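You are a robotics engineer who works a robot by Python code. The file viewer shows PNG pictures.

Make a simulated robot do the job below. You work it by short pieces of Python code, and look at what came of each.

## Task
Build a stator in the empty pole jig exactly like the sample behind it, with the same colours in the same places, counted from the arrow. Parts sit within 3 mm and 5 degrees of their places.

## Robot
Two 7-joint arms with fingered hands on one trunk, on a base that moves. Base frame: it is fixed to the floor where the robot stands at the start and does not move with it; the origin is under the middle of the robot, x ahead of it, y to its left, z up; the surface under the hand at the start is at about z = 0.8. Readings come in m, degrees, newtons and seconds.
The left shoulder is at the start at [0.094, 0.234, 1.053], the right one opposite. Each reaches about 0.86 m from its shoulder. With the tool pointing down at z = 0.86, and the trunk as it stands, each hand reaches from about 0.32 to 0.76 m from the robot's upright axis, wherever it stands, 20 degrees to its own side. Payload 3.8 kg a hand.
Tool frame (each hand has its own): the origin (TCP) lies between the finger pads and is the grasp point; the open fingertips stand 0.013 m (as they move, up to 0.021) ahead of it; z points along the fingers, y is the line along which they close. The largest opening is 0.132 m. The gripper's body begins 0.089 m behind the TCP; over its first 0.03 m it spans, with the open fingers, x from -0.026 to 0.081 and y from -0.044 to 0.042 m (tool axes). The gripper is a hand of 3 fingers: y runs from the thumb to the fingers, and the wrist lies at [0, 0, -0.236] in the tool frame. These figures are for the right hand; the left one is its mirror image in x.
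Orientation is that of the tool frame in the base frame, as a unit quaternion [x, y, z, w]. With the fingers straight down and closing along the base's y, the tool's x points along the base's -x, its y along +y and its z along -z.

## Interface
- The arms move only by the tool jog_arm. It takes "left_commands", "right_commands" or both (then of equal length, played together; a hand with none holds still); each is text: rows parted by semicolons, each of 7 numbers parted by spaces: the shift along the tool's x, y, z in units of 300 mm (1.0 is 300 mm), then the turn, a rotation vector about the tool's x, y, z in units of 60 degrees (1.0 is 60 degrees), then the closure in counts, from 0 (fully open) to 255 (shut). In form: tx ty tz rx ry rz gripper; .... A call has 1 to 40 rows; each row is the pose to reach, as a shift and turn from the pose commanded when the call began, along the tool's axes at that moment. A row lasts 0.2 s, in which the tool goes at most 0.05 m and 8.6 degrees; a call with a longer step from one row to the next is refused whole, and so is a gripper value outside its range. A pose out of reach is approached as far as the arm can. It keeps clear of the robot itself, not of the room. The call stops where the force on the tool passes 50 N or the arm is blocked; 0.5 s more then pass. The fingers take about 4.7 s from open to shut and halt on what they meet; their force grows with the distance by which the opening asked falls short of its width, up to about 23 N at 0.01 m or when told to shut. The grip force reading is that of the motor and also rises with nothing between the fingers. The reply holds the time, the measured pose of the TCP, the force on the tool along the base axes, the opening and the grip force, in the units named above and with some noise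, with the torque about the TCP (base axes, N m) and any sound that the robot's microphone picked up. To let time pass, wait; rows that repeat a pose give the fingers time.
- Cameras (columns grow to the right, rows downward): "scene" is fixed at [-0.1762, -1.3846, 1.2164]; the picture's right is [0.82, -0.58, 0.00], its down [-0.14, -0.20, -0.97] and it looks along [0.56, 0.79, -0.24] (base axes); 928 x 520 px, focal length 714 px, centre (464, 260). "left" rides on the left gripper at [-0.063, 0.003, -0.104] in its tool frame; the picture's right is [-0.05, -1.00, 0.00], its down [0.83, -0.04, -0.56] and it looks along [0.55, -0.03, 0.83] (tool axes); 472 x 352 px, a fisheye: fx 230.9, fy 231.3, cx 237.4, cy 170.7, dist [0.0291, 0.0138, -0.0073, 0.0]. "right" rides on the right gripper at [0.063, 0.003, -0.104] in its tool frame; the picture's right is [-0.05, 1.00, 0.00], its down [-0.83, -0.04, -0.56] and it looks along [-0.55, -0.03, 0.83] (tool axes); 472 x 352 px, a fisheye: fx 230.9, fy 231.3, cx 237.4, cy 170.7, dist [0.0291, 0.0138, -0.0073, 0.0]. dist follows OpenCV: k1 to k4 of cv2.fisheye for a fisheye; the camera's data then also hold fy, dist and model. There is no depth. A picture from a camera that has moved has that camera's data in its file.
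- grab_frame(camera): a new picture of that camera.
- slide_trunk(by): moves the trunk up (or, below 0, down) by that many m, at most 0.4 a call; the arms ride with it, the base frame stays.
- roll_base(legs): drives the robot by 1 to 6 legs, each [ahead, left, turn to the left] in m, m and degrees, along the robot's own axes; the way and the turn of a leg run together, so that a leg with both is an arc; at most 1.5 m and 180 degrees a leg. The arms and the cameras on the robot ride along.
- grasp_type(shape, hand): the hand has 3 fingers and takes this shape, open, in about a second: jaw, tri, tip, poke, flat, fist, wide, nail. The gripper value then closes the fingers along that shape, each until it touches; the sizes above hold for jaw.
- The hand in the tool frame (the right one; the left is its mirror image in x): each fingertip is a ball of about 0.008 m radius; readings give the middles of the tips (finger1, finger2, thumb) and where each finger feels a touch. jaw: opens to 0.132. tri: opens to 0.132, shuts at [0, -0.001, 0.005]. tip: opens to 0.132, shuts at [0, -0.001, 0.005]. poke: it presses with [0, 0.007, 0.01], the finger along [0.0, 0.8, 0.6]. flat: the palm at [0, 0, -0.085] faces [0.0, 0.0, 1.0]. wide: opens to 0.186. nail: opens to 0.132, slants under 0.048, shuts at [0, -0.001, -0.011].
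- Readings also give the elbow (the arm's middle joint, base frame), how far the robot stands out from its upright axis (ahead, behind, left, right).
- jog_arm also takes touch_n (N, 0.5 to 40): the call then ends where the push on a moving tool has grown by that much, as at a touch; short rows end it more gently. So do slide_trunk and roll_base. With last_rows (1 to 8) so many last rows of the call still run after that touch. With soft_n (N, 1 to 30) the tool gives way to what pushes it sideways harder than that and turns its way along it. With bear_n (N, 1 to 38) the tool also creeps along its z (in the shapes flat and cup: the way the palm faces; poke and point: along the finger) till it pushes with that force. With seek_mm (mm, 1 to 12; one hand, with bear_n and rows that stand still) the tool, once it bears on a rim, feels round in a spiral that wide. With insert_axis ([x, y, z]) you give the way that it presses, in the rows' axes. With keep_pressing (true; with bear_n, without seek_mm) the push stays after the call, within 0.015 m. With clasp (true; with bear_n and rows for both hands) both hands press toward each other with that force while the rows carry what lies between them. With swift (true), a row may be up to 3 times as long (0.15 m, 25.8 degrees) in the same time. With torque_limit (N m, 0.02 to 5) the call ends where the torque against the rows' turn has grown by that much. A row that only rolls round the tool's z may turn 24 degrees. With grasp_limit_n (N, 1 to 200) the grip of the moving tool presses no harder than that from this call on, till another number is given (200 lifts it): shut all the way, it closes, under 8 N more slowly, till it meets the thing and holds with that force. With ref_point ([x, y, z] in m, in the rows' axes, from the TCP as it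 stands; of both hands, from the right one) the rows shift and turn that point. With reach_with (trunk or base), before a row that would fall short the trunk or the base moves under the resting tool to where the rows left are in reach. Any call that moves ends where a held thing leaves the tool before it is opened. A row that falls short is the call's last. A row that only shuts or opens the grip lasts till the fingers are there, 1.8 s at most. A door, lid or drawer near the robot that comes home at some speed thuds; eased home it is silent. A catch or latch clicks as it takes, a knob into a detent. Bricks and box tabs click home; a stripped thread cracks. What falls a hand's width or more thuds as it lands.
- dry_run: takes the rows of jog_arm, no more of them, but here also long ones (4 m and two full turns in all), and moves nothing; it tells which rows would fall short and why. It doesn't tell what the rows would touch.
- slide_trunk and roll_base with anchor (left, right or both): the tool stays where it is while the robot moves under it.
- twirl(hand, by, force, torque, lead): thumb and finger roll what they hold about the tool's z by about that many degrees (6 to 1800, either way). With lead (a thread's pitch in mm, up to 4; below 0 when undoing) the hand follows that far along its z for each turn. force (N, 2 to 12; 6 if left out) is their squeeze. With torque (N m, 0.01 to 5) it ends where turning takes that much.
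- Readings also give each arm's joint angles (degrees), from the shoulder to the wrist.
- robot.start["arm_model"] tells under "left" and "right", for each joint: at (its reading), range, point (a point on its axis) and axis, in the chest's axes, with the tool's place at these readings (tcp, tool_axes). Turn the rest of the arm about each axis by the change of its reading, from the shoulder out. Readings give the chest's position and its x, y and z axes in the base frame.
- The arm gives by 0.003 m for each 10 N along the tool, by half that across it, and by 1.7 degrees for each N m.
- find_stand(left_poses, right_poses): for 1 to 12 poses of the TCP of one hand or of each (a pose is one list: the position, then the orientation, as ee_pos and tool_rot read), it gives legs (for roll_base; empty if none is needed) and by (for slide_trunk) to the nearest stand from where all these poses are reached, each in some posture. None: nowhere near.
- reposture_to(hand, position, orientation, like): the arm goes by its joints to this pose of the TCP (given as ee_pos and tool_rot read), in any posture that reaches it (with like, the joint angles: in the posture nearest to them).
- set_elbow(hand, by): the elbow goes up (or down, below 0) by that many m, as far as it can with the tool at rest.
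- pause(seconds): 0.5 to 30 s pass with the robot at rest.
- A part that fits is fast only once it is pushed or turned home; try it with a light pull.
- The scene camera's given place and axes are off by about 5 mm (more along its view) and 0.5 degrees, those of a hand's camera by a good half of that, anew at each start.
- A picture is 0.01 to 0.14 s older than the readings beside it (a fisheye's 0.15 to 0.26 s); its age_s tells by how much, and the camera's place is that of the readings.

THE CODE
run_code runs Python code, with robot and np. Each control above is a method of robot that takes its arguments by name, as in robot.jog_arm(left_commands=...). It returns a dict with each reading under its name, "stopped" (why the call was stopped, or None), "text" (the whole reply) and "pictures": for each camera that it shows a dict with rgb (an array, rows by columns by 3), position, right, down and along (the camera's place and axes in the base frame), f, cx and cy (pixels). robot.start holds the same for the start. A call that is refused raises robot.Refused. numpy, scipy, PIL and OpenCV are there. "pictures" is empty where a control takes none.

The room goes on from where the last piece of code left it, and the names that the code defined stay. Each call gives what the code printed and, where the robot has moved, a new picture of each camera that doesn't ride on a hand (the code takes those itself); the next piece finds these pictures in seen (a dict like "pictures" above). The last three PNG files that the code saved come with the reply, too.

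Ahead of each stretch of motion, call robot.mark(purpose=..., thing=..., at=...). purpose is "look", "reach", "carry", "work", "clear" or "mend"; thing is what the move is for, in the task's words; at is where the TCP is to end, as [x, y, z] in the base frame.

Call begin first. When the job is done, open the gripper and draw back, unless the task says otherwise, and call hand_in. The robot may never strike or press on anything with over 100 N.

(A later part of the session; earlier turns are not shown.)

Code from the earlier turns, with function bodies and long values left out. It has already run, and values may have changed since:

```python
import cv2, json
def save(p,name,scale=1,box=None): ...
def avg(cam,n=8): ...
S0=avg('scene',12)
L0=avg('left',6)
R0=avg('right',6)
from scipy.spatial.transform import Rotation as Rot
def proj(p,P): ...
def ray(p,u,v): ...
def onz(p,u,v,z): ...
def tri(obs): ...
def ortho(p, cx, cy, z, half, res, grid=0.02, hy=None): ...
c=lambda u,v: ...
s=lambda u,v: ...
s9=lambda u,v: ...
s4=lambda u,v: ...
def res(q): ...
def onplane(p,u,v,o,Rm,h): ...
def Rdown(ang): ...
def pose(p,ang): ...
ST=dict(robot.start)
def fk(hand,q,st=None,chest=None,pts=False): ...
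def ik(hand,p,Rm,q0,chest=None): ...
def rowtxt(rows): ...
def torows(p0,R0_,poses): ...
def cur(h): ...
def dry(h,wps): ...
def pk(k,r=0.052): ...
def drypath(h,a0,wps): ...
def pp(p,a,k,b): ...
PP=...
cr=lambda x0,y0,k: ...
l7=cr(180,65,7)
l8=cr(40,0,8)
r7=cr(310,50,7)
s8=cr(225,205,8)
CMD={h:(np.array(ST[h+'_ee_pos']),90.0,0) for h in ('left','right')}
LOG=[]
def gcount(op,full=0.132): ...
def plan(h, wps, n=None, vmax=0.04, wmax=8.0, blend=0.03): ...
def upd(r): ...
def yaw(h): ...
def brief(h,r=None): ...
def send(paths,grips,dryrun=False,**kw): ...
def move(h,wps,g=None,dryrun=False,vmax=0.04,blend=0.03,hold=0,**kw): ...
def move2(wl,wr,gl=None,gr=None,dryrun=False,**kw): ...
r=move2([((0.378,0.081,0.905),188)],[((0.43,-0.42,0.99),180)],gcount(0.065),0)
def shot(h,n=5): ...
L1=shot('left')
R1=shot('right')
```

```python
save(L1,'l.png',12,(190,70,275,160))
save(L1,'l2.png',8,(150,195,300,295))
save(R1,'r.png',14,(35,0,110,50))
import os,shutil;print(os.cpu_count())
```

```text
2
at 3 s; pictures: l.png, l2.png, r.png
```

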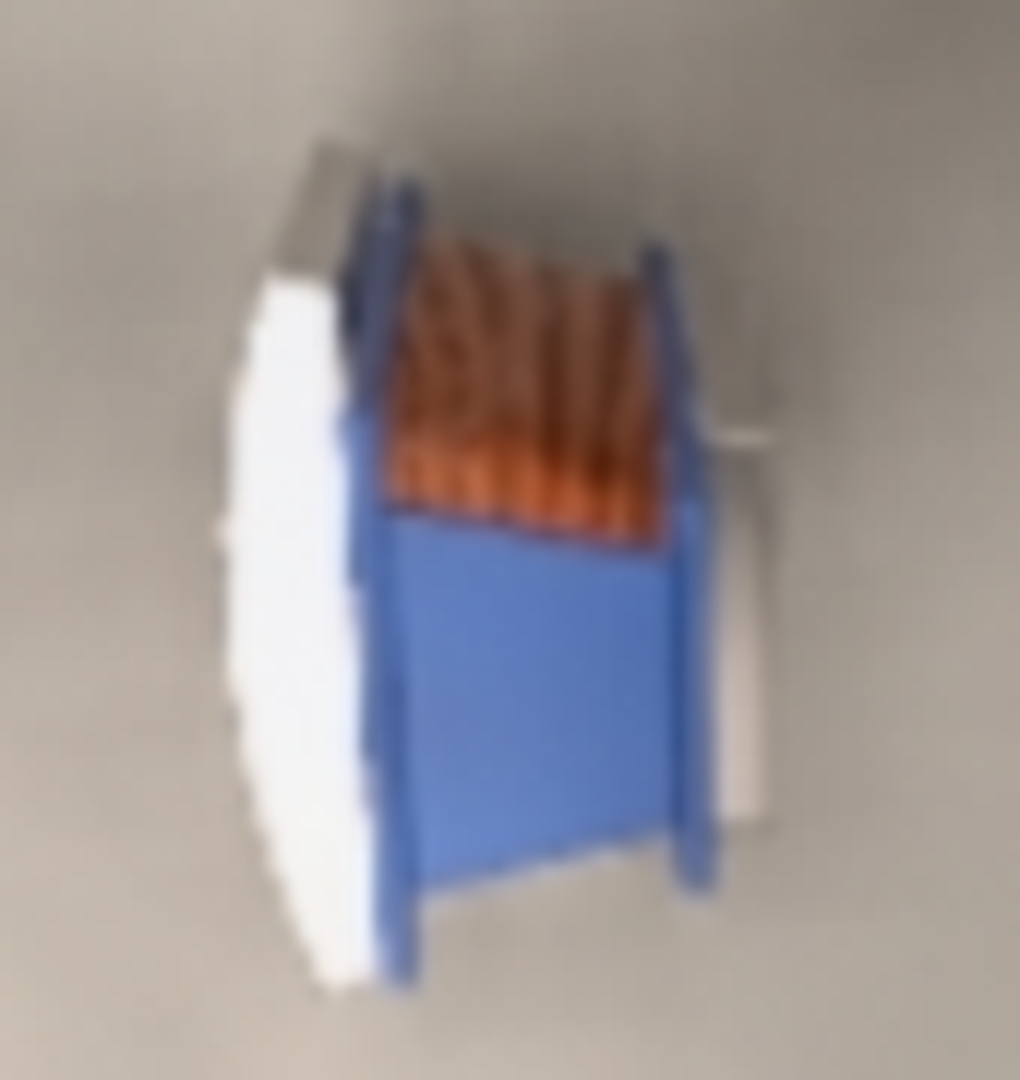

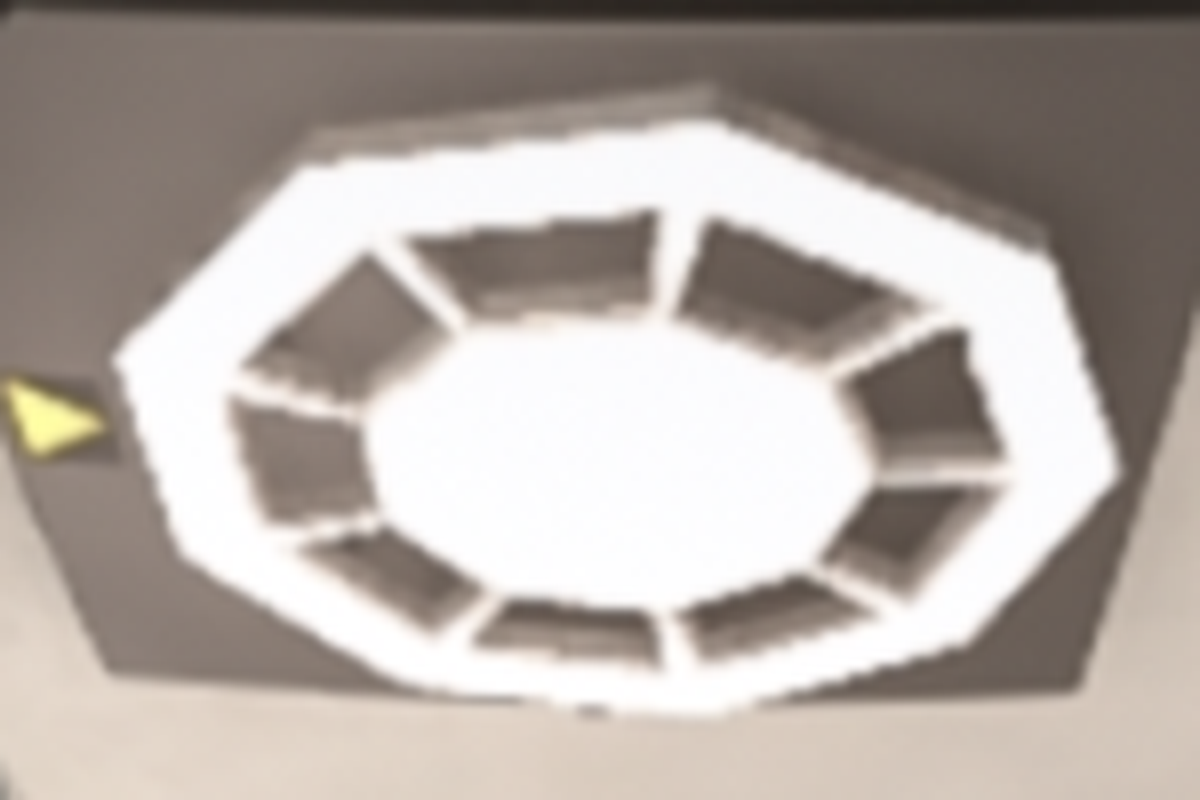

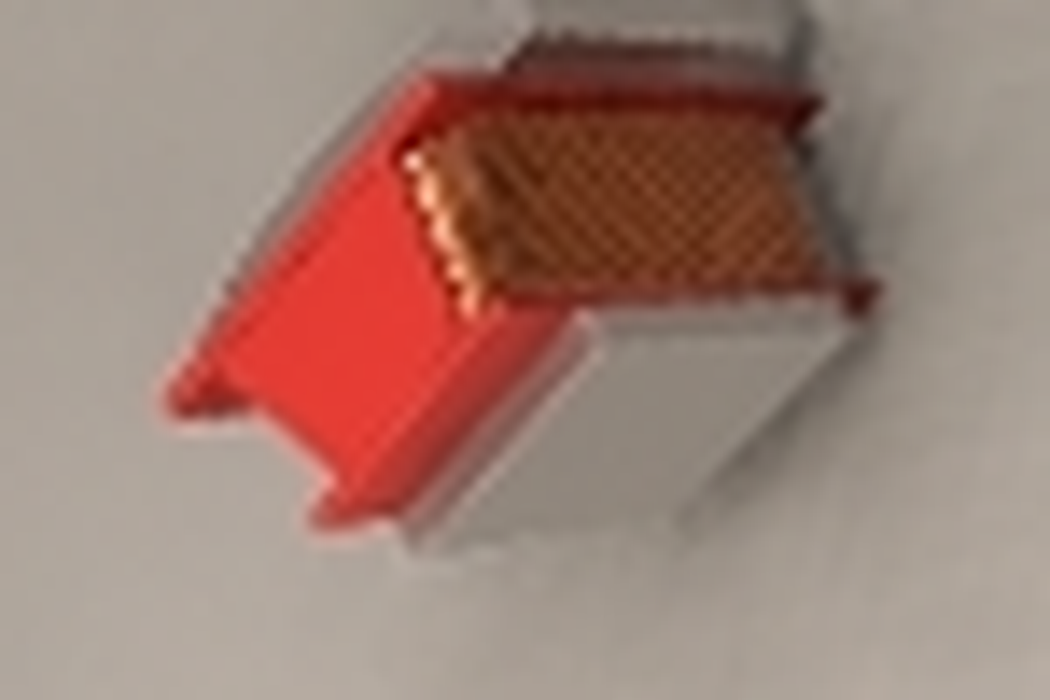

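```python
import time
TH={};PR={}
def par(n,v,sd=None):
    TH[n]=float(v)
    if sd: PR[n]=(float(v),sd)
    elif n in PR: del PR[n]
def T6(v):
    T=np.eye(4);T[:3,:3]=Rot.from_rotvec(np.radians(v[3:])).as_matrix();T[:3,3]=v[:3];return T
def TRp(Rm,p):
    T=np.eye(4);U,_,V=np.linalg.svd(Rm);T[:3,:3]=U@V;T[:3,3]=np.array(p)*1000;return T
n6=lambda n:[n+'.'+k for k in ('x','y','z','a','b','c')]
g6=lambda n,th:np.array([th[k] for k in n6(n)])
def par6(n,v,sd):
    for k,a,b in zip(n6(n),v,sd): par(k,a,b)
def mnt(h):
    sg=1 if h=='right' else -1
    al=np.array([-0.5545*sg,-0.0305,0.8316]);ri=np.array([-0.053,0.9986*sg,0.0012*sg])
    return TRp(np.stack([ri,np.cross(al,ri),al],1),[0.063*sg,0.0035,-0.1043])
for h in ('left','right'): par6('m'+h,[0]*6,[3,3,3,.35,.35,.35])
par6('mscene',[0]*6,[5,5,10,.5,.5,.5])
V={}
def addview(n,p):
    V[n]=p;p['name']=n
    if 'hand' in p:
        par6('v'+n,[0]*6,[.35,.35,.35,.12,.12,.12])
        a=cv2.GaussianBlur(p['rgb'],(3,3),0).astype(int);r_,g_,b_=a[...,0],a[...,1],a[...,2]
        m=((g_>r_+12)&(b_>r_+4)&(g_>b_-14)).astype(np.uint8)
        m=cv2.morphologyEx(m,cv2.MORPH_OPEN,np.ones((4,4),np.uint8))
        p['hm']=cv2.dilate(m,cv2.getStructuringElement(cv2.MORPH_ELLIPSE,(9,9)))>0
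    else: p['hm']=np.zeros(p['rgb'].shape[:2],bool)
def Ttcp(n,th): p=V[n];return TRp(p['Rt'],p['tcp'])@T6(g6('v'+n,th))
def Tcam(n,th):
    p=V[n]
    if 'hand' in p: return Ttcp(n,th)@mnt(p['hand'])@T6(g6('m'+p['hand'],th))
    return TRp(np.stack([p['right'],p['down'],p['along']],1),p['position'])@T6(g6('mscene',th))
def cam(n):
    T=Tcam(n,TH);p=dict(V[n]);p.update(position=T[:3,3]/1000,right=T[:3,0],down=T[:3,1],along=T[:3,2]);return p
def Tobj(o,th):
    v=g6(o,th);T=np.eye(4);T[:3,:3]=Rot.from_euler('ZYX',[v[5],v[4],v[3]],degrees=True).as_matrix();T[:3,3]=v[:3]+[0,0,th['ztab']];return T
par('ztab',800,5)
def prism(poly,z0,z1,lab,F,split=True):
    poly=np.array(poly,float);n=len(poly)
    F.append((np.c_[poly,np.full(n,z1)],lab+'T'))
    for i in range(n):
        a,b=poly[i],poly[(i+1)%n]
        F.append((np.array([[*a,z0],[*b,z0],[*b,z1],[*a,z1]]),lab+('s%d'%i if split else 's')))
trap=lambda x0,w0,x1,w1:[(x0,-w0),(x1,-w1),(x1,w1),(x0,w0)]
PG=dict(hc=9.5,tf=2,wf=19.5,wi=13.5,wco=13,wci=9.5,wko=17,wki=12.5,xo=19.5,wy=24.5,zs=8,H=60,xs=-13.5,ws=14,xy=10)
for k,v in PG.items(): par('p.'+k,v,2)
def polefaces(th):
    g={k:th['p.'+k] for k in PG};F=[];H=g['H'];hc=g['hc'];tf=g['tf']
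    Ro=74;am=np.arcsin(g['wy']/Ro);arc=[(g['xo']-Ro+Ro*np.cos(a),Ro*np.sin(a)) for a in np.linspace(-am,am,7)]
    w=g['wy']-(arc[0][0]-g['xy'])*0.364
    prism([(g['xy'],-w)]+arc+[(g['xy'],w)],g['zs'],H-g['zs'],'y',F)
    prism(trap(hc-tf,g['wf']-.5,hc,g['wf']),0,H,'fo',F)
    prism(trap(-hc,g['wi'],-hc+tf,g['wi']+.5),0,H,'fi',F)
    prism(trap(-hc+tf,g['wci'],hc-tf,g['wco']),H-1,H,'cap',F)
    prism(trap(-hc+tf,g['wki'],hc-tf,g['wko']),4,H-4,'k',F)
    x0,x1=-hc+tf,hc-tf
    F.append((np.array([[x0,-g['wki'],H-4],[x1,-g['wko'],H-4],[x1,-g['wco'],H-1],[x0,-g['wci'],H-1]]),'kc0'))
    F.append((np.array([[x1,g['wko'],H-4],[x0,g['wki'],H-4],[x0,g['wci'],H-1],[x1,g['wco'],H-1]]),'kc1'))
    prism(trap(g['xs'],g['ws'],-hc,g['ws']+1),g['zs'],H-g['zs'],'sh',F)
    return F
JG=dict(xa=116,xb=-98.5,w=98.5,hp=12,hn=8,ap=84,ro=65,ri=43.5,rib=1.7)
for k,v in JG.items(): par('j.'+k,v,3)
def jigfaces(th):
    g={k:th['j.'+k] for k in JG};F=[];t=np.tan(np.radians(20));z0=g['hp'];z1=z0+g['hn']
    prism(trap(g['xb'],g['w'],g['xa'],g['w']),0,z0,'pl',F)
    rr=lambda P,a:np.array(P)@np.array([[np.cos(a),np.sin(a)],[-np.sin(a),np.cos(a)]])
    G=[]
    for k in range(9):
        a=np.radians(40*k);A=[]
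        prism(rr(trap(g['ro'],g['ro']*t,g['ap'],g['ap']*t),a),z0,z1,'o%d'%k,A);G+=[A[0],A[2],A[4]];A=[]
        prism(rr(trap(g['ri'],g['rib'],g['ro']/0.9397+1,g['rib']),a+np.radians(20)),z0,z1,'r%d'%k,A);G+=[A[0],A[1],A[3]]
    prism([rr([g['ri']/0.93969,0],np.radians(20+40*k)) for k in range(9)],z0,z1,'c',G)
    return F+[(P,'top' if l.endswith('T') else l) for P,l in G]
MODELS={'pole':(polefaces,['p.'+k for k in PG]),'jig':(jigfaces,['j.'+k for k in JG])}
def camrays(p,u,v):
    if 'dist' in p:
        a=(u-p['cx'])/p['f'];b=(v-p['cy'])/p['fy'];td=np.hypot(a,b)+1e-12;th=td.copy();k=p['dist']
        for i in range(12): th=td/(1+k[0]*th**2+k[1]*th**4+k[2]*th**6)
        return np.stack([np.sin(th)*a/td,np.sin(th)*b/td,np.cos(th)],-1).astype(np.float32)
    return np.stack([(u-p['cx'])/p['f'],(v-p['cy'])/p['f'],np.ones_like(u)],-1).astype(np.float32)
class Obs:
    SS=4
    def __init__(s,view,obj,model,w=1,boxes=(),occ=()):
        s.v,s.o,s.m,s.w,s.boxes,s.occ=view,obj,model,w,boxes,occ;p=V[view]
        s.pc=dict(p);s.pc.update(position=np.zeros(3),right=np.eye(3)[0],down=np.eye(3)[1],along=np.eye(3)[2])
        s.blur={'left':0.85,'right':0.45}.get(p.get('hand'),0.45)
        s.pose=n6(obj)+['ztab']+(n6('v'+view)+n6('m'+p['hand']) if 'hand' in p else n6('mscene'))
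        s.setup()
    def rel(s,th): return np.linalg.inv(Tcam(s.v,th))@Tobj(s.o,th)
    def setup(s):
        p=V[s.v];T=s.rel(TH);P=np.concatenate([f for f,l in MODELS[s.m][0](TH)])@T[:3,:3].T+T[:3,3]
        uv=proj(s.pc,P);Hh,W=p['rgb'].shape[:2]
        s.x0,s.y0=np.maximum(uv.min(0)-12,0).astype(int);s.x1,s.y1=np.minimum(uv.max(0)+12,[W,Hh]).astype(int)
        if (s.x1-s.x0)*(s.y1-s.y0)>15000: s.SS=3
        if (s.x1-s.x0)*(s.y1-s.y0)>40000: s.SS=2
        k=s.SS;u,v=np.meshgrid(s.x0+(np.arange((s.x1-s.x0)*k)+.5)/k-.5,s.y0+(np.arange((s.y1-s.y0)*k)+.5)/k-.5)
        s.D=camrays(p,u,v);s.I=p['rgb'][s.y0:s.y1,s.x0:s.x1].astype(np.float32)
        m=~p['hm']
        if 'dist' in p:
            uu,vv=np.meshgrid(np.arange(W),np.arange(Hh));m&=np.hypot(uu-p['cx'],vv-p['cy'])<262
        for b in s.boxes: m[b[1]:b[3],b[0]:b[2]]=False
        m=m[s.y0:s.y1,s.x0:s.x1];s.ids={}
        if s.occ:
            _,z=s.render(T,MODELS[s.m][0](TH),True)
            for o,mo in s.occ:
                l2,z2=s.render(np.linalg.inv(Tcam(s.v,TH))@Tobj(o,TH),MODELS[mo][0](TH),True)
                mm=cv2.resize((z2<z).astype(np.float32),m.shape[::-1],interpolation=cv2.INTER_AREA)>0
                m=m&~(cv2.dilate(mm.astype(np.uint8),np.ones((5,5),np.uint8))>0)
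            s.ids={}
        s.M=m.astype(np.float32);s.step=np.linalg.norm(P.mean(0))/p['f']*0.4;s.rad=np.linalg.norm(P-T[:3,3],axis=1).mean()
    def render(s,T,F,wz=False):
        k=s.SS;Hh,W=s.D.shape[:2];lab=np.zeros((Hh,W),np.int16);zb=np.full((Hh,W),1e9,np.float32)
        for f,l in F:
            P=f@T[:3,:3].T+T[:3,3];Q=np.roll(P,-1,0)
            E=P[:,[1,2,0]]*Q[:,[2,0,1]]-P[:,[2,0,1]]*Q[:,[1,2,0]];n=E.sum(0);c_=n@P[0]
            if c_>=0: continue
            uv=(proj(s.pc,np.r_[P,(P+Q)/2])-[s.x0-.5,s.y0-.5])*k
            a=np.maximum(uv.min(0)-2*k,0).astype(int);b=np.minimum(uv.max(0)+2*k,[W,Hh]).astype(int)
            if (b<=a).any(): continue
            D=s.D[a[1]:b[1],a[0]:b[0]];X=(np.r_[E,[n]].astype(np.float32)@D.reshape(-1,3).T).reshape(-1,*D.shape[:2])
            t=np.float32(c_)/np.minimum(X[-1],-1e-9);zz=zb[a[1]:b[1],a[0]:b[0]];m=(X[:-1].max(0)<=1e-3)&(t<zz)
            zz[m]=t[m];lab[a[1]:b[1],a[0]:b[0]][m]=s.ids.setdefault(l,len(s.ids)+1)
        return (lab,zb) if wz else lab
    def down(s,A): return cv2.GaussianBlur(cv2.resize(A,s.M.shape[::-1],interpolation=cv2.INTER_AREA),(0,0),s.blur)
    def hp(s,A,ex):
        M=s.M if A.ndim==2 else s.M[...,None]
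        def G(sg): 
            d=cv2.GaussianBlur(s.M,(0,0),sg)+1e-6
            return cv2.GaussianBlur(A*M,(0,0),sg)/(d if A.ndim==2 else d[...,None])
        return ((G(ex) if ex else A)-0.9*G(3+2*ex))*M
    def lin(s,th,free,ex):
        T=s.rel(th);F=MODELS[s.m][0](th);lab=s.render(T,F);ids=np.unique(lab)
        B=[s.down((lab==i).astype(np.float32)) for i in ids]
        c0=np.array([((b*b*s.M)[...,None]*s.I).sum((0,1))+1e-3*s.I.mean((0,1)) for b in B])/np.array([(b*b*s.M).sum()+1e-3 for b in B])[:,None]
        A=np.stack([s.hp(b,ex).ravel() for b in B],1);y=s.hp(s.I,ex).reshape(-1,3)
        cc=np.clip(c0+np.linalg.solve(A.T@A+0.7*np.eye(len(ids)),A.T@(y-A@c0)),0,290)
        C=np.tile(s.I.mean((0,1)),(900,1)).astype(np.float32);C[ids]=cc
        s.syn=s.down(C[lab]);im=lambda T_,F_:s.hp(s.down(C[s.render(T_,F_)]),ex).ravel()
        r_=s.hp(s.syn,ex).ravel()-y.ravel();s.rms=np.sqrt((r_**2).sum()/3/max(1,s.M.sum()))
        J6=[]
        for i in range(6):
            d=np.zeros(6);d[i]=s.step if i<3 else np.degrees(s.step/s.rad);J6.append((im(T@T6(d),F)-im(T@T6(-d),F))/(2*d[i]))
        names=[];cols=[];Ti=np.linalg.inv(T);geo=[k for k in MODELS[s.m][1] if k in free]
        for k in s.pose:
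            if k in free:
                t2=dict(th);t2[k]+=1e-3;E=Ti@s.rel(t2);names.append(k)
                cols.append(np.r_[E[:3,3],np.degrees([E[2,1],E[0,2],E[1,0]]),np.zeros(len(geo))]/1e-3)
        for i,k in enumerate(geo):
            a=dict(th);b=dict(th);a[k]+=s.step;b[k]-=s.step
            J6.append((im(T,MODELS[s.m][0](a))-im(T,MODELS[s.m][0](b)))/(2*s.step));names.append(k);cols.append(np.eye(6+len(geo))[6+i])
        J=np.array(J6,np.float64).T;e=np.repeat((r_.reshape(-1,3)**2).mean(1),3);w=1/(1+e/18**2)*s.w/60**2
        K=np.array(cols).T
        return names,K.T@((J*w[:,None]).T@J)@K,K.T@(J.T@(w*r_))
def solve(obs,free,exs=(1.5,1,0.6,0,0),verbose=False):
    free=list(dict.fromkeys(free));ix={k:i for i,k in enumerate(free)}
    for ex in exs:
        Hm=np.eye(len(free))*1e-3;g=np.zeros(len(free))
        for k in free:
            if k in PR: Hm[ix[k],ix[k]]+=1/PR[k][1]**2;g[ix[k]]+=(TH[k]-PR[k][0])/PR[k][1]**2
        for o in obs:
            nm,h_,g_=o.lin(TH,ix,ex);ii=[ix[k] for k in nm];sc=1+3*ex**2;Hm[np.ix_(ii,ii)]+=h_*sc;g[ii]+=g_*sc
        d=-np.linalg.solve(Hm,g)
        for k in free: TH[k]+=d[ix[k]]
        if verbose: print(ex,'step',np.abs(d).max().round(2),[round(float(o.rms),1) for o in obs])
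    return dict(zip(free,np.sqrt(np.diag(np.linalg.inv(Hm)))))
def show(obs,name,size=420,cols=3):
    tiles=[]
    for o in obs:
        lab=o.render(o.rel(TH),MODELS[o.m][0](TH));h_,w_=o.M.shape;k=size/max(h_,w_);sz=(int(w_*k),int(h_*k))
        im=np.clip(cv2.resize(o.I*(0.6+0.4*o.M[...,None]),sz,interpolation=cv2.INTER_CUBIC),0,255).astype(np.uint8)
        l=cv2.resize(lab,sz,interpolation=cv2.INTER_NEAREST_EXACT);e=np.zeros(l.shape,bool);e[:-1]|=l[1:]!=l[:-1];e[:,:-1]|=l[:,1:]!=l[:,:-1]
        im[e]=(im[e]*0.3+np.array([0,255,0])*0.7).astype(np.uint8)
        t=np.zeros((size,size,3),np.uint8);t[:sz[1],:sz[0]]=im;cv2.putText(t,o.v+' '+o.o,(3,14),0,0.5,(255,0,255),1);tiles.append(t)
    cols=min(cols,len(tiles))
    while len(tiles)%cols: tiles.append(np.zeros((size,size,3),np.uint8))
    save(np.vstack([np.hstack(tiles[i:i+cols]) for i in range(0,len(tiles),cols)]),name)
for n,p in dict(S0=S0,L0=L0,L1=L1,R0=R0,R1=R1).items(): addview(n,p)
def addobj(n,x,y,c_,z=0): par6(n,[x,y,z,0,0,c_],[20,20,1,1,1,20])
f3=lambda n:[n+'.x',n+'.y',n+'.c']
addobj('jig',405,-122,189.7)
OJ=[Obs(v,'jig','jig') for v in ('S0','L0','L1','R0','R1')]
CAMP=n6('mleft')+n6('mright')+n6('mscene')
vp=lambda obs:[k for o in obs if 'hand' in V[o.v] for k in n6('v'+o.v)]
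t=time.time();sd=solve(OJ,f3('jig')+['ztab']+CAMP+vp(OJ),(3,2,1.5),True)
sd=solve(OJ,f3('jig')+['ztab']+CAMP+vp(OJ)+MODELS['jig'][1],(1.5,1,.6),True);print(time.time()-t)
print({k:(round(TH[k],2),round(v,2)) for k,v in sd.items() if k[0]!='v'})
show(OJ,'j.png',520)
```

```text
3 step 16.33 [16.1, 10.9, 14.0, 13.7, 18.2]
2 step 5.37 [16.3, 11.1, 11.7, 9.9, 17.6]
1.5 step 2.86 [16.1, 10.8, 10.4, 9.4, 18.2]
1.5 step 5.75 [15.7, 9.9, 9.9, 9.1, 17.2]
1 step 5.19 [15.7, 9.4, 9.9, 9.2, 15.9]
0.6 step 2.75 [16.0, 9.7, 10.2, 9.9, 15.4]
7.91424036026001
{'jig.x': (np.float64(405.65), np.float64(0.35)), 'jig.y': (np.float64(-124.32), np.float64(0.31)), 'jig.c': (np.float64(190.04), np.float64(0.1)), 'ztab': (np.float64(799.69), np.float64(1.83)), 'mleft.x': (np.float64(3.9), np.float64(0.43)), 'mleft.y': (np.float64(0.92), np.float64(1.09)), 'mleft.z': (np.float64(-1.21), np.float64(1.53)), 'mleft.a': (np.float64(-0.27), np.float64(0.09)), 'mleft.b': (np.float64(0.16), np.float64(0.1)), 'mleft.c': (np.float64(0.27), np.float64(0.11)), 'mright.x': (np.float64(-0.07), np.float64(0.8)), 'mright.y': (np.float64(-0.77), np.float64(1.1)), 'mright.z': (np.float64(1.18), np.float64(1.55)), 'mright.a': (np.float64(-0.48), np.float64(0.09)), 'mright.b': (np.float64(0.26), np.float64(0.11)), 'mright.c': (np.float64(-0.12), np.float64(0.11)), 'mscene.x': (np.float64(-2.66), np.float64(3.1)), 'mscene.y': (np.float64(0.48), np.float64(1.97)), 'mscene.z': (np.float64(19.23), np.float64(0.86)), 'mscene.a': (np.float64(-0.15), np.float64(0.04)), 'mscene.b': (np.float64(0.02), np.float64(0.12)), 'mscene.c': (np.float64(-0.15), np.float64(0.05)), 'j.xa': (np.float64(116.47), np.float64(0.09)), 'j.xb': (np.float64(-98.47), np.float64(0.09)), 'j.w': (np.float64(98.97), np.float64(0.08)), 'j.hp': (np.float64(13.13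), np.float64(0.12)), 'j.hn': (np.float64(7.62), np.float64(0.07)), 'j.ap': (np.float64(83.74), np.float64(0.04)), 'j.ro': (np.float64(66.12), np.float64(0.04)), 'j.ri': (np.float64(43.31), np.float64(0.05)), 'j.rib': (np.float64(2.31), np.float64(0.03))}
at 3 s; pictures: j.png
```

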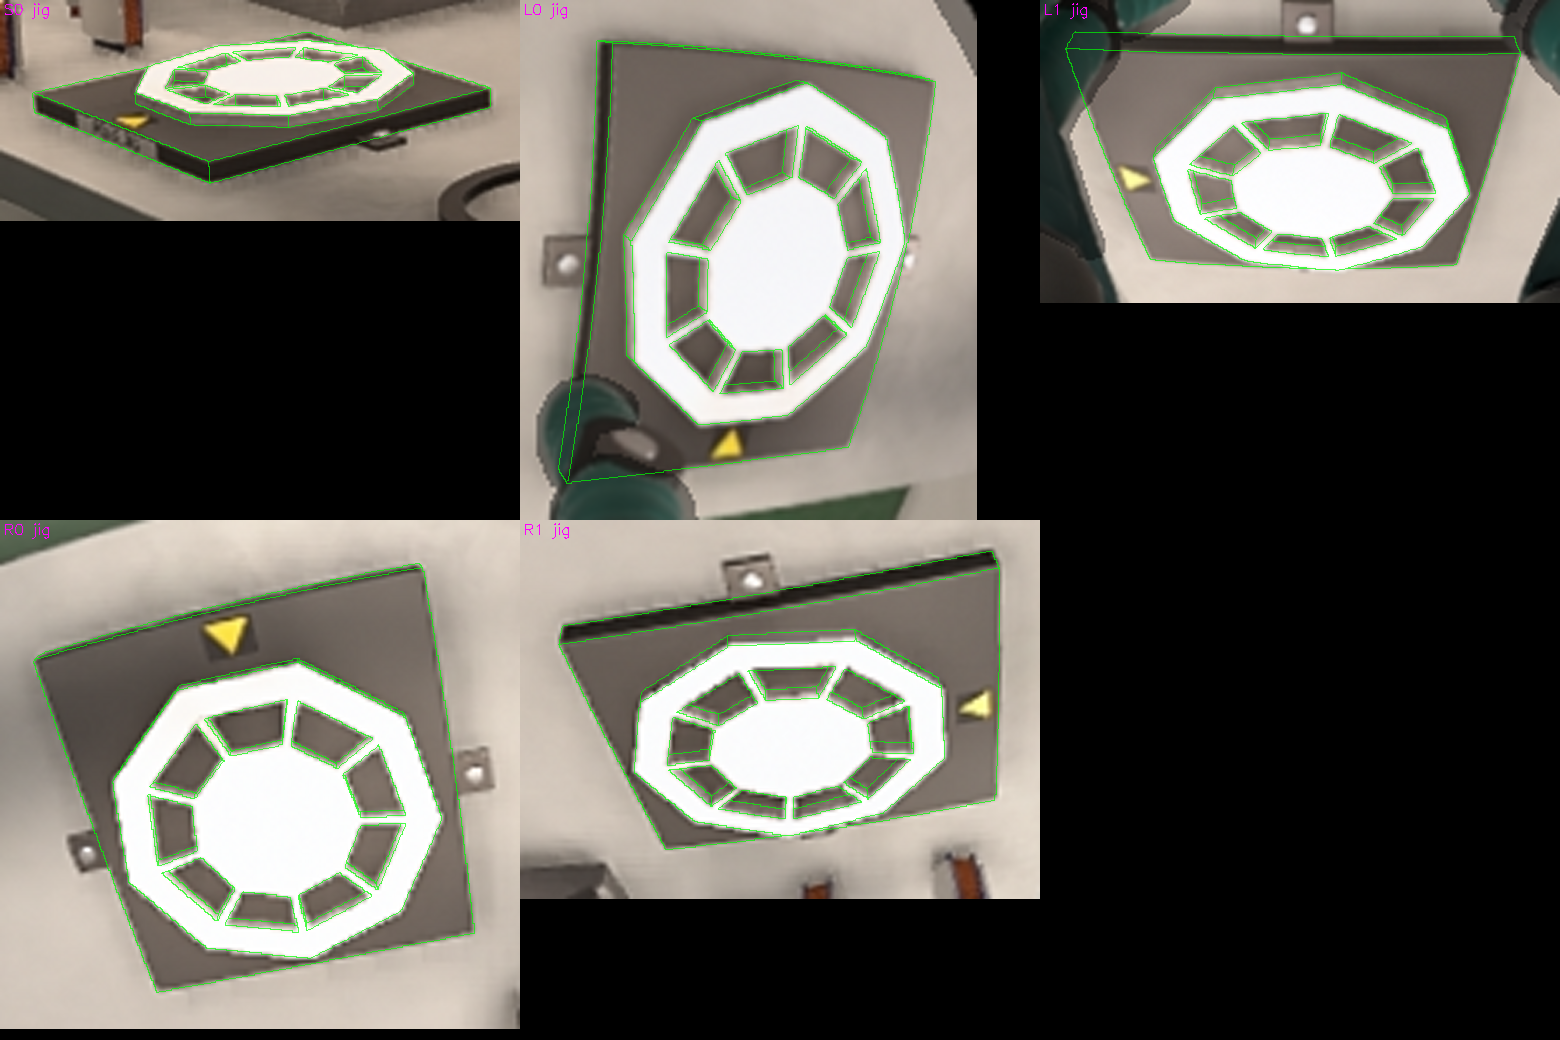

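```python
for n,x,y,a in [('B1',279,59.5,0),('B2',379,81,188),('R1',400,179.5,35),('B3',374.7,293.7,220),('Y1',475.3,294.5,280),('Y2',449.5,372.7,185)]: addobj('o'+n,x,y,a)
OP=[Obs('L1','oB2','pole'),Obs('L0','oB2','pole'),Obs('R0','oB2','pole'),Obs('S0','oB2','pole',.3),Obs('L0','oB1','pole'),Obs('R0','oB1','pole'),Obs('L1','oB1','pole',boxes=[(108,122,145,160)]),Obs('S0','oB1','pole',.5),
    Obs('L0','oR1','pole'),Obs('L1','oR1','pole'),Obs('L0','oB3','pole'),Obs('R0','oB3','pole'),Obs('L0','oY1','pole'),Obs('R0','oY1','pole'),Obs('L0','oY2','pole'),Obs('R0','oY2','pole')]
PF=[k for n in ('B1','B2','R1','B3','Y1','Y2') for k in f3('o'+n)]
sd=solve(OP,PF,(2,1.5,1,1,.6))
sd=solve(OP,PF+MODELS['pole'][1],(1,.6,.6,0,0),True)
OJ[0].w=0.3
sd=solve(OP+OJ,PF+MODELS['pole'][1]+f3('jig')+['ztab']+CAMP+vp(OJ)+MODELS['jig'][1],(.6,0,0,0),True)
def rep(sd,skip='v'): print(', '.join('%s %.2f(%.2f)'%(k,TH[k],v) for k,v in sd.items() if k[0] not in skip))
rep(sd,'')
show(OP,'p.png',330,4)
def tipimg(n):
    p=cam(n);T=Ttcp(n,TH);k=4;im=cv2.resize(p['rgb'],None,fx=k,fy=k,interpolation=cv2.INTER_CUBIC)
    for t in p['tips']:
        t=np.array([0.012*round(t[0]/0.012),t[1],0.0047 if abs(t[0])>.005 else 0.004])
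        P=T[:3,:3]@t+T[:3,3]/1000;d=P-p['position'];d/=np.linalg.norm(d);a=np.cross(d,[1,0,0]);a/=np.linalg.norm(a);b=np.cross(d,a)
        for an in np.linspace(0,6.28,40):
            uv=proj(p,P+0.008*(a*np.cos(an)+b*np.sin(an)));cv2.circle(im,tuple(((uv+.5)*k).astype(int)),1,(255,0,0),-1)
    return im[100*k:200*k,90*k:400*k]
save(np.vstack([tipimg('L0'),tipimg('L1'),tipimg('R1')]),'t.png')
```

```text
1 step 0.49 [6.7, 10.6, 7.9, 19.5, 12.1, 8.3, 13.3, 13.9, 8.7, 11.0, 7.1, 8.5, 8.4, 19.5, 9.5, 17.4]
0.6 step 0.38 [5.9, 11.2, 8.3, 20.8, 12.1, 9.3, 13.3, 14.6, 8.7, 11.6, 7.0, 8.4, 8.1, 19.7, 9.3, 18.2]
0.6 step 0.35 [5.5, 10.5, 7.6, 20.6, 11.7, 8.9, 13.5, 14.4, 8.1, 11.3, 6.7, 8.2, 7.9, 19.7, 9.2, 18.2]
0 step 0.3 [5.5, 10.2, 7.9, 20.4, 10.4, 10.5, 12.2, 14.4, 8.0, 10.5, 6.2, 8.1, 7.3, 19.1, 8.4, 18.4]
0 step 0.24 [5.4, 9.4, 7.5, 20.3, 10.0, 10.0, 12.2, 14.3, 7.7, 10.4, 6.0, 8.1, 7.1, 19.0, 8.4, 18.4]
0.6 step 2.62 [5.5, 8.8, 6.5, 20.4, 10.8, 7.9, 13.4, 14.0, 7.4, 11.4, 6.4, 8.1, 7.6, 19.7, 9.1, 18.2, 15.8, 9.6, 10.0, 9.8, 13.0]
0 step 1.2 [5.4, 8.1, 7.1, 20.0, 9.1, 8.9, 12.0, 13.7, 7.4, 10.8, 5.9, 8.0, 7.0, 18.9, 8.4, 18.3, 15.4, 9.2, 9.6, 10.6, 12.5]
0 step 0.58 [5.4, 7.4, 7.1, 20.0, 8.9, 8.5, 11.9, 13.6, 7.3, 11.3, 5.8, 8.1, 6.9, 18.8, 8.3, 18.3, 15.4, 9.2, 9.6, 10.5, 12.0]
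0 step 0.35 [5.4, 6.8, 7.0, 20.0, 8.8, 8.2, 11.7, 13.6, 7.1, 11.8, 5.8, 8.1, 6.9, 18.7, 8.3, 18.3, 15.4, 9.2, 9.6, 10.5, 11.8]
oB1.x 278.96(0.31), oB1.y 55.77(0.40), oB1.c -1.15(0.29), oB2.x 380.20(0.31), oB2.y 77.11(0.31), oB2.c 192.62(0.20), oR1.x 398.60(0.41), oR1.y 176.23(0.33), oR1.c 37.49(0.37), oB3.x 376.53(0.57), oB3.y 293.49(0.42), oB3.c 223.74(0.48), oY1.x 475.57(0.57), oY1.y 297.06(0.39), oY1.c 281.05(0.40), oY2.x 451.16(0.68), oY2.y 376.20(0.52), oY2.c 190.11(0.50), p.hc 10.46(0.05), p.tf 2.11(0.09), p.wf 19.28(0.15), p.wi 12.80(0.13), p.wco 13.01(0.16), p.wci 8.95(0.15), p.wko 17.46(0.23), p.wki 11.23(0.21), p.xo 19.46(0.08), p.wy 24.83(0.13), p.zs 9.59(0.16), p.H 58.26(0.19), p.xs -14.05(0.13), p.ws 13.33(0.18), p.xy 11.06(0.09), jig.x 405.60(0.33), jig.y -125.11(0.30), jig.c 190.06(0.09), ztab 799.52(1.83), mleft.x 3.98(0.40), mleft.y 1.14(1.09), mleft.z -1.09(1.54), mleft.a -0.25(0.09), mleft.b 0.11(0.10), mleft.c 0.20(0.11), mright.x -0.52(0.66), mright.y 1.44(1.10), mright.z 0.73(1.55), mright.a -0.16(0.09), mright.b 0.28(0.10), mright.c -0.15(0.11), mscene.x -0.24(2.92), mscene.y 5.22(2.28), mscene.z 17.83(0.95), mscene.a -0.01(0.07), mscene.b -0.06(0.11), mscene.c -0.02(0.07), vL0.x -0.52(0.33), vL0.y -0.36(0.33), vL0.z 0.11(0.28), vL0.a -0.18(0.09), vL0.b -0.10(0.09), vL0.c -0.26(0.08), vL1.x 0.52(0.33), vL1.y 0.31(0.33), vL1.z -0.13(0.28), vL1.a 0.19(0.09), vL1.b 0.13(0.09), vL1.c 0.28(0.08), vR0.x 0.59(0.32), vR0.y 0.29(0.33), vR0.z 0.25(0.29), vR0.a -0.06(0.09), vR0.b 0.27(0.09), vR0.c -0.08(0.09), vR1.x -0.61(0.32), vR1.y -0.30(0.33), vR1.z -0.26(0.29), vR1.a 0.05(0.09), vR1.b -0.28(0.09), vR1.c 0.05(0.09), j.xa 116.75(0.10), j.xb -98.61(0.11), j.w 99.08(0.08), j.hp 12.00(0.14), j.hn 8.15(0.08), j.ap 83.99(0.05), j.ro 66.25(0.05), j.ri 43.50(0.06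), j.rib 2.55(0.05)
at 3 s; pictures: p.png, t.png
```

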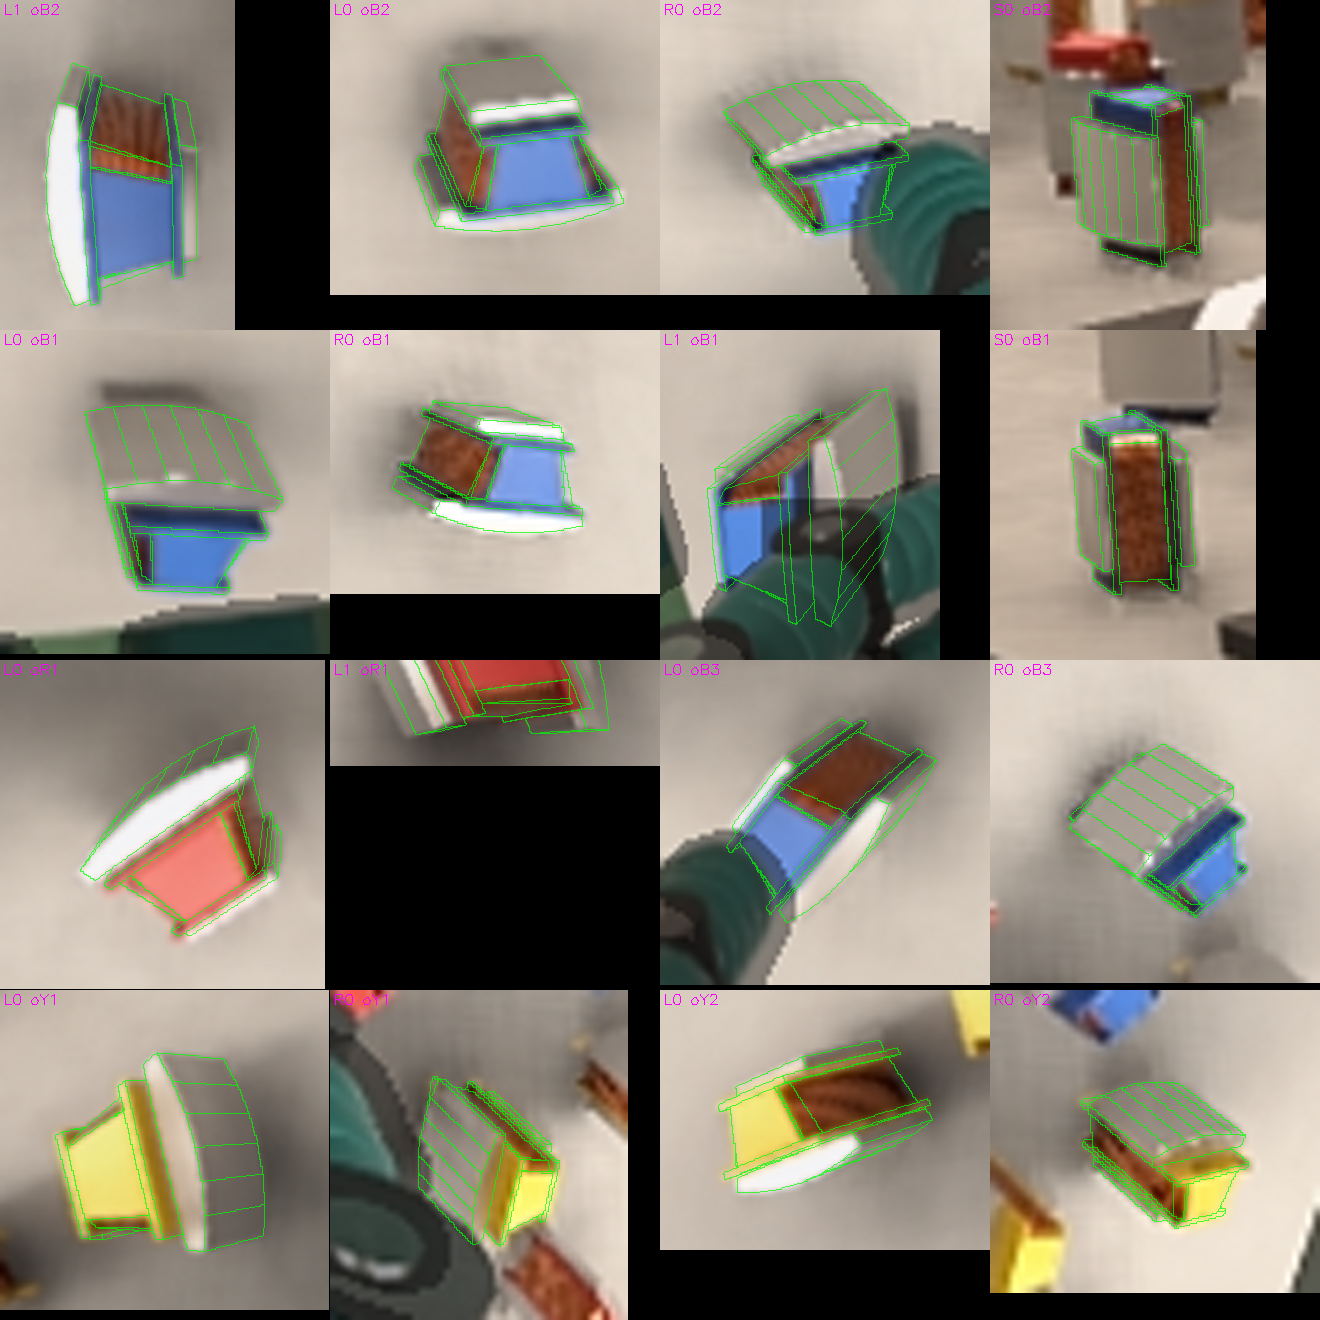

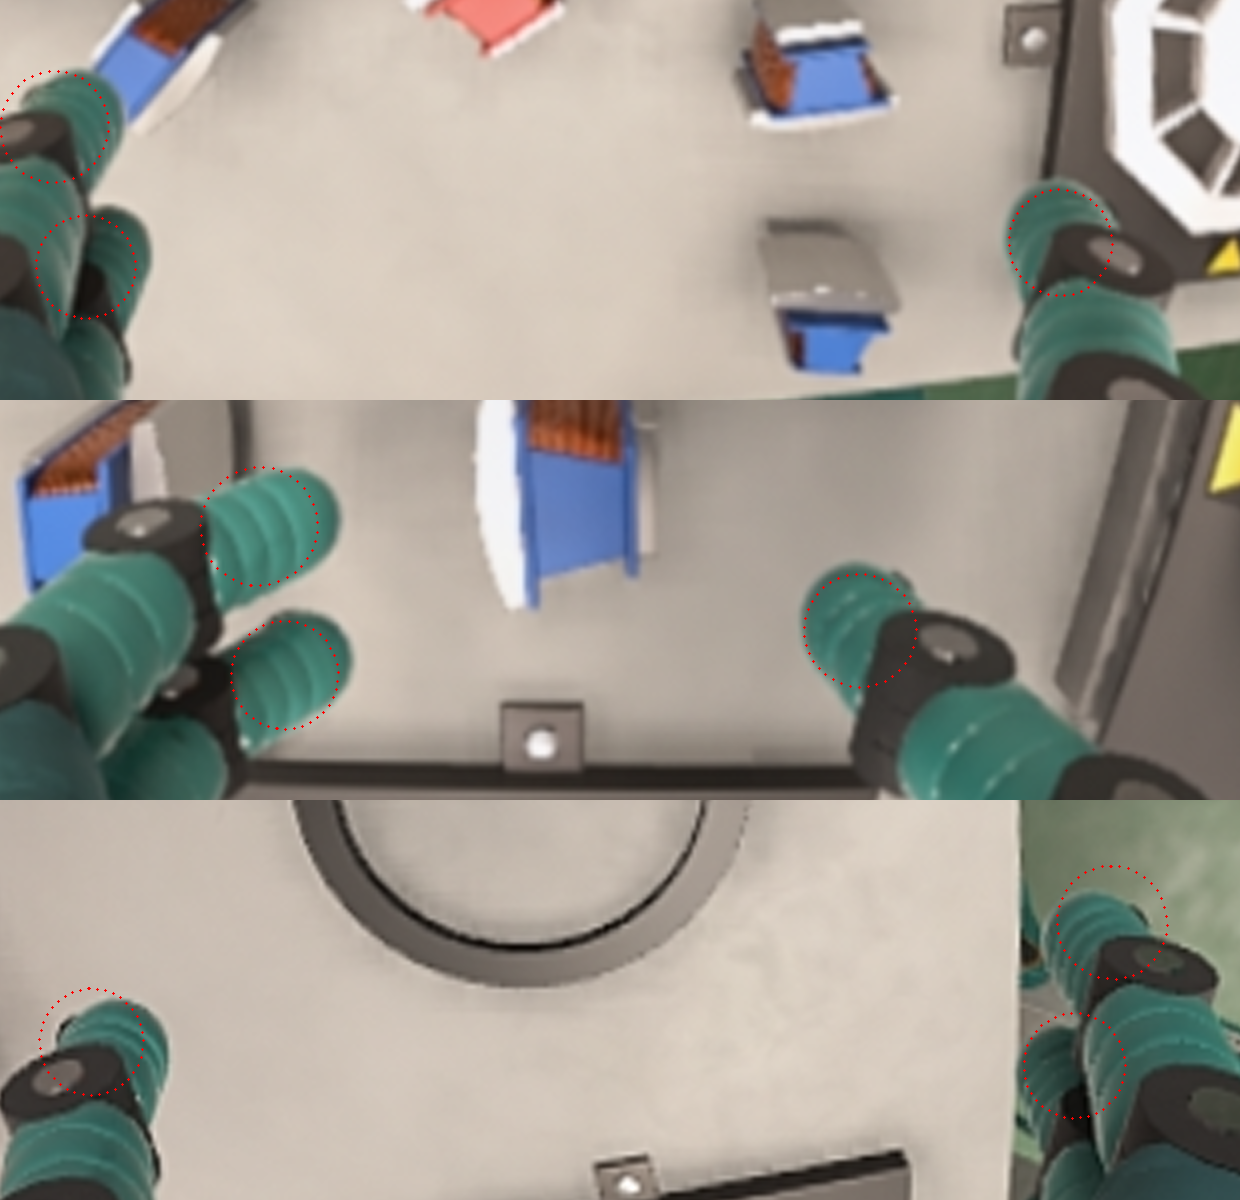

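```python
from scipy.ndimage import map_coordinates
par('tipr',7.7,0.4)
class TipObs:
    def __init__(s,n,dirs):
        s.v=n;p=cam(n);T=Ttcp(n,TH);s.pts=[];s.h=p['hand'];s.rms=0
        a=p['rgb'].astype(float)[...,0]
        for t,d in zip(p['tips'],dirs):
            if d is None: continue
            t=np.array([0.012*round(t[0]/0.012),t[1] if abs(t[0])<.005 else p['tips'][:2,1].mean(),0.0048 if abs(t[0])>.005 else 0.004])
            P=T[:3,:3]@t+T[:3,3]/1000;uv=proj(p,P);r0=0.008/np.linalg.norm(P-p['position'])*231
            for an in np.radians(np.linspace(d[0],d[1],7)):
                rr=np.arange(r0-8,r0+10,.1);e=np.array([np.cos(an),np.sin(an)]);Q=uv+rr[:,None]*e
                f=map_coordinates(a,[Q[:,1],Q[:,0]],order=3);i=np.argmax(f[16:]-f[:-16])+8
                s.pts.append((t*1000,camrays(p,np.array(Q[i,0]),np.array(Q[i,1])).astype(float),Q[i]))
    def res(s,th):
        Ti=np.linalg.inv(mnt(s.h)@T6(g6('m'+s.h,th)))
        return np.array([np.linalg.norm(np.cross(Ti[:3,:3]@t+Ti[:3,3],d))-th['tipr'] for t,d,_ in s.pts])
    def lin(s,th,free,ex):
        nm=[k for k in n6('m'+s.h)+['tipr'] if k in free];r_=s.res(th);s.rms=r_.std()
        J=np.array([(s.res({**th,k:th[k]+1e-3})-r_)/1e-3 for k in nm]).T;w=1/(1+(r_/1.5)**2)/0.7**2
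        return nm,(J*w[:,None]).T@J,J.T@(w*r_)
OT=[TipObs('L0',[(-85,-60),(-70,15),(-175,-70)]),TipObs('L1',[(-50,35),(-70,30),(-190,-90)]),TipObs('R1',[(-75,30),(-200,-130),None])]
for n in ('L0','L1','R0','R1'):
    for k,sg in zip(n6('v'+n),[.5,.5,.5,.18,.18,.18]): PR[k]=(0,sg)
sd=solve(OP+OJ+OT,PF+MODELS['pole'][1]+f3('jig')+['ztab','tipr']+CAMP+vp(OJ)+MODELS['jig'][1],(0,0,0,0,0,0),True)
rep(sd,'')
for o in OT: print(o.res(TH).round(1))
ims=[]
for o in OT:
    im=tipimg(o.v).copy()
    for _,_,q in o.pts: cv2.circle(im,tuple(((q+.5-[90,100])*4).astype(int)),2,(0,0,255),-1)
    ims.append(im)
save(np.vstack(ims),'t.png')
```

```text
0 step 2.61 [5.4, 6.4, 7.0, 20.0, 8.8, 7.8, 11.4, 13.5, 6.9, 12.2, 5.7, 8.1, 6.9, 18.7, 8.3, 18.3, 15.4, 9.2, 9.5, 10.5, 11.8, 1.1, 0.8, 2.6]
0 step 0.87 [5.4, 6.1, 7.0, 20.0, 8.7, 7.6, 11.1, 13.5, 6.7, 12.4, 5.7, 8.1, 6.9, 18.6, 8.3, 18.3, 15.4, 9.2, 9.5, 10.5, 11.8, 0.6, 0.4, 1.5]
0 step 0.48 [5.4, 5.8, 6.9, 20.0, 8.7, 7.4, 10.8, 13.5, 6.5, 12.1, 5.7, 8.2, 6.9, 18.6, 8.2, 18.3, 15.4, 9.2, 9.5, 10.5, 11.8, 0.4, 0.3, 1.3]
0 step 0.27 [5.4, 5.6, 6.9, 20.0, 8.8, 7.4, 10.5, 13.4, 6.3, 10.8, 5.8, 8.2, 6.9, 18.6, 8.2, 18.3, 15.4, 9.2, 9.5, 10.5, 11.8, 0.4, 0.2, 1.3]
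0 step 0.25 [5.3, 5.5, 6.8, 20.1, 8.8, 7.3, 10.2, 13.4, 6.2, 8.5, 5.8, 8.2, 6.9, 18.6, 8.2, 18.3, 15.4, 9.2, 9.5, 10.5, 11.8, 0.4, 0.2, 1.3]
0 step 0.38 [5.3, 5.5, 6.8, 20.1, 8.8, 7.3, 10.0, 13.4, 6.2, 7.2, 5.8, 8.2, 6.9, 18.6, 8.2, 18.3, 15.3, 9.2, 9.5, 10.5, 11.8, 0.4, 0.2, 1.3]
oB1.x 278.57(0.33), oB1.y 56.17(0.36), oB1.c -2.08(0.26), oB2.x 380.00(0.33), oB2.y 77.27(0.32), oB2.c 192.45(0.19), oR1.x 397.68(0.41), oR1.y 176.52(0.34), oR1.c 37.03(0.33), oB3.x 376.42(0.53), oB3.y 293.98(0.43), oB3.c 223.81(0.50), oY1.x 475.78(0.54), oY1.y 297.72(0.42), oY1.c 280.99(0.39), oY2.x 451.41(0.62), oY2.y 377.12(0.53), oY2.c 189.63(0.48), p.hc 10.49(0.05), p.tf 2.25(0.09), p.wf 19.18(0.15), p.wi 13.04(0.13), p.wco 12.98(0.16), p.wci 9.02(0.15), p.wko 17.43(0.22), p.wki 11.82(0.20), p.xo 19.72(0.08), p.wy 24.89(0.12), p.zs 9.64(0.15), p.H 57.81(0.19), p.xs -14.80(0.11), p.ws 12.87(0.17), p.xy 11.07(0.08), jig.x 404.96(0.34), jig.y -125.37(0.32), jig.c 189.94(0.08), ztab 802.36(0.52), tipr 7.87(0.14), mleft.x 3.25(0.36), mleft.y 2.85(0.36), mleft.z -4.98(0.46), mleft.a -0.17(0.12), mleft.b 0.02(0.12), mleft.c 0.29(0.10), mright.x 0.45(0.51), mright.y 1.70(0.53), mright.z -2.93(0.51), mright.a -0.21(0.13), mright.b 0.18(0.13), mright.c -0.14(0.13), mscene.x -0.25(2.76), mscene.y 3.25(1.71), mscene.z 15.46(0.84), mscene.a 0.02(0.07), mscene.b -0.07(0.11), mscene.c -0.05(0.07), vL0.x 0.31(0.39), vL0.y -0.99(0.34), vL0.z 0.90(0.36), vL0.a -0.12(0.12), vL0.b -0.01(0.13), vL0.c -0.29(0.11), vL1.x 0.59(0.35), vL1.y -0.56(0.34), vL1.z -0.55(0.36), vL1.a 0.24(0.12), vL1.b 0.02(0.12), vL1.c 0.34(0.11), vR0.x 0.54(0.41), vR0.y 0.23(0.37), vR0.z -0.07(0.38), vR0.a -0.01(0.12), vR0.b 0.21(0.13), vR0.c -0.02(0.12), vR1.x -1.25(0.38), vR1.y -0.19(0.46), vR1.z -0.30(0.39), vR1.a -0.05(0.12), vR1.b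 -0.27(0.12), vR1.c 0.06(0.12), j.xa 117.01(0.10), j.xb -98.95(0.11), j.w 99.31(0.08), j.hp 12.02(0.14), j.hn 8.16(0.08), j.ap 84.22(0.05), j.ro 66.41(0.05), j.ri 43.65(0.06), j.rib 2.61(0.05)
[-0.9 -0.9 -0.8 -0.6 -0.4 -0.3 -0.2  0.6  0.4  0.3 -0.1 -0.3 -0.3 -0.4
 -0.2 -0.5 -0.4 -0.2 -0.7 -0.5 -0.5]
[ 0.1  0.5  0.7  0.9  0.8  0.8  0.5  0.4  0.6  0.7  0.6  0.4  0.1 -0.1
  0.5  0.5  0.5  0.5  0.5  0.5  0.5]
[-2.9 -2.4 -1.4 -0.6  0.1  0.4  0.6  0.1 -0.4 -0.8 -0.9  0.1  1.5 -2.3]
at 3 s; pictures: t.png
```

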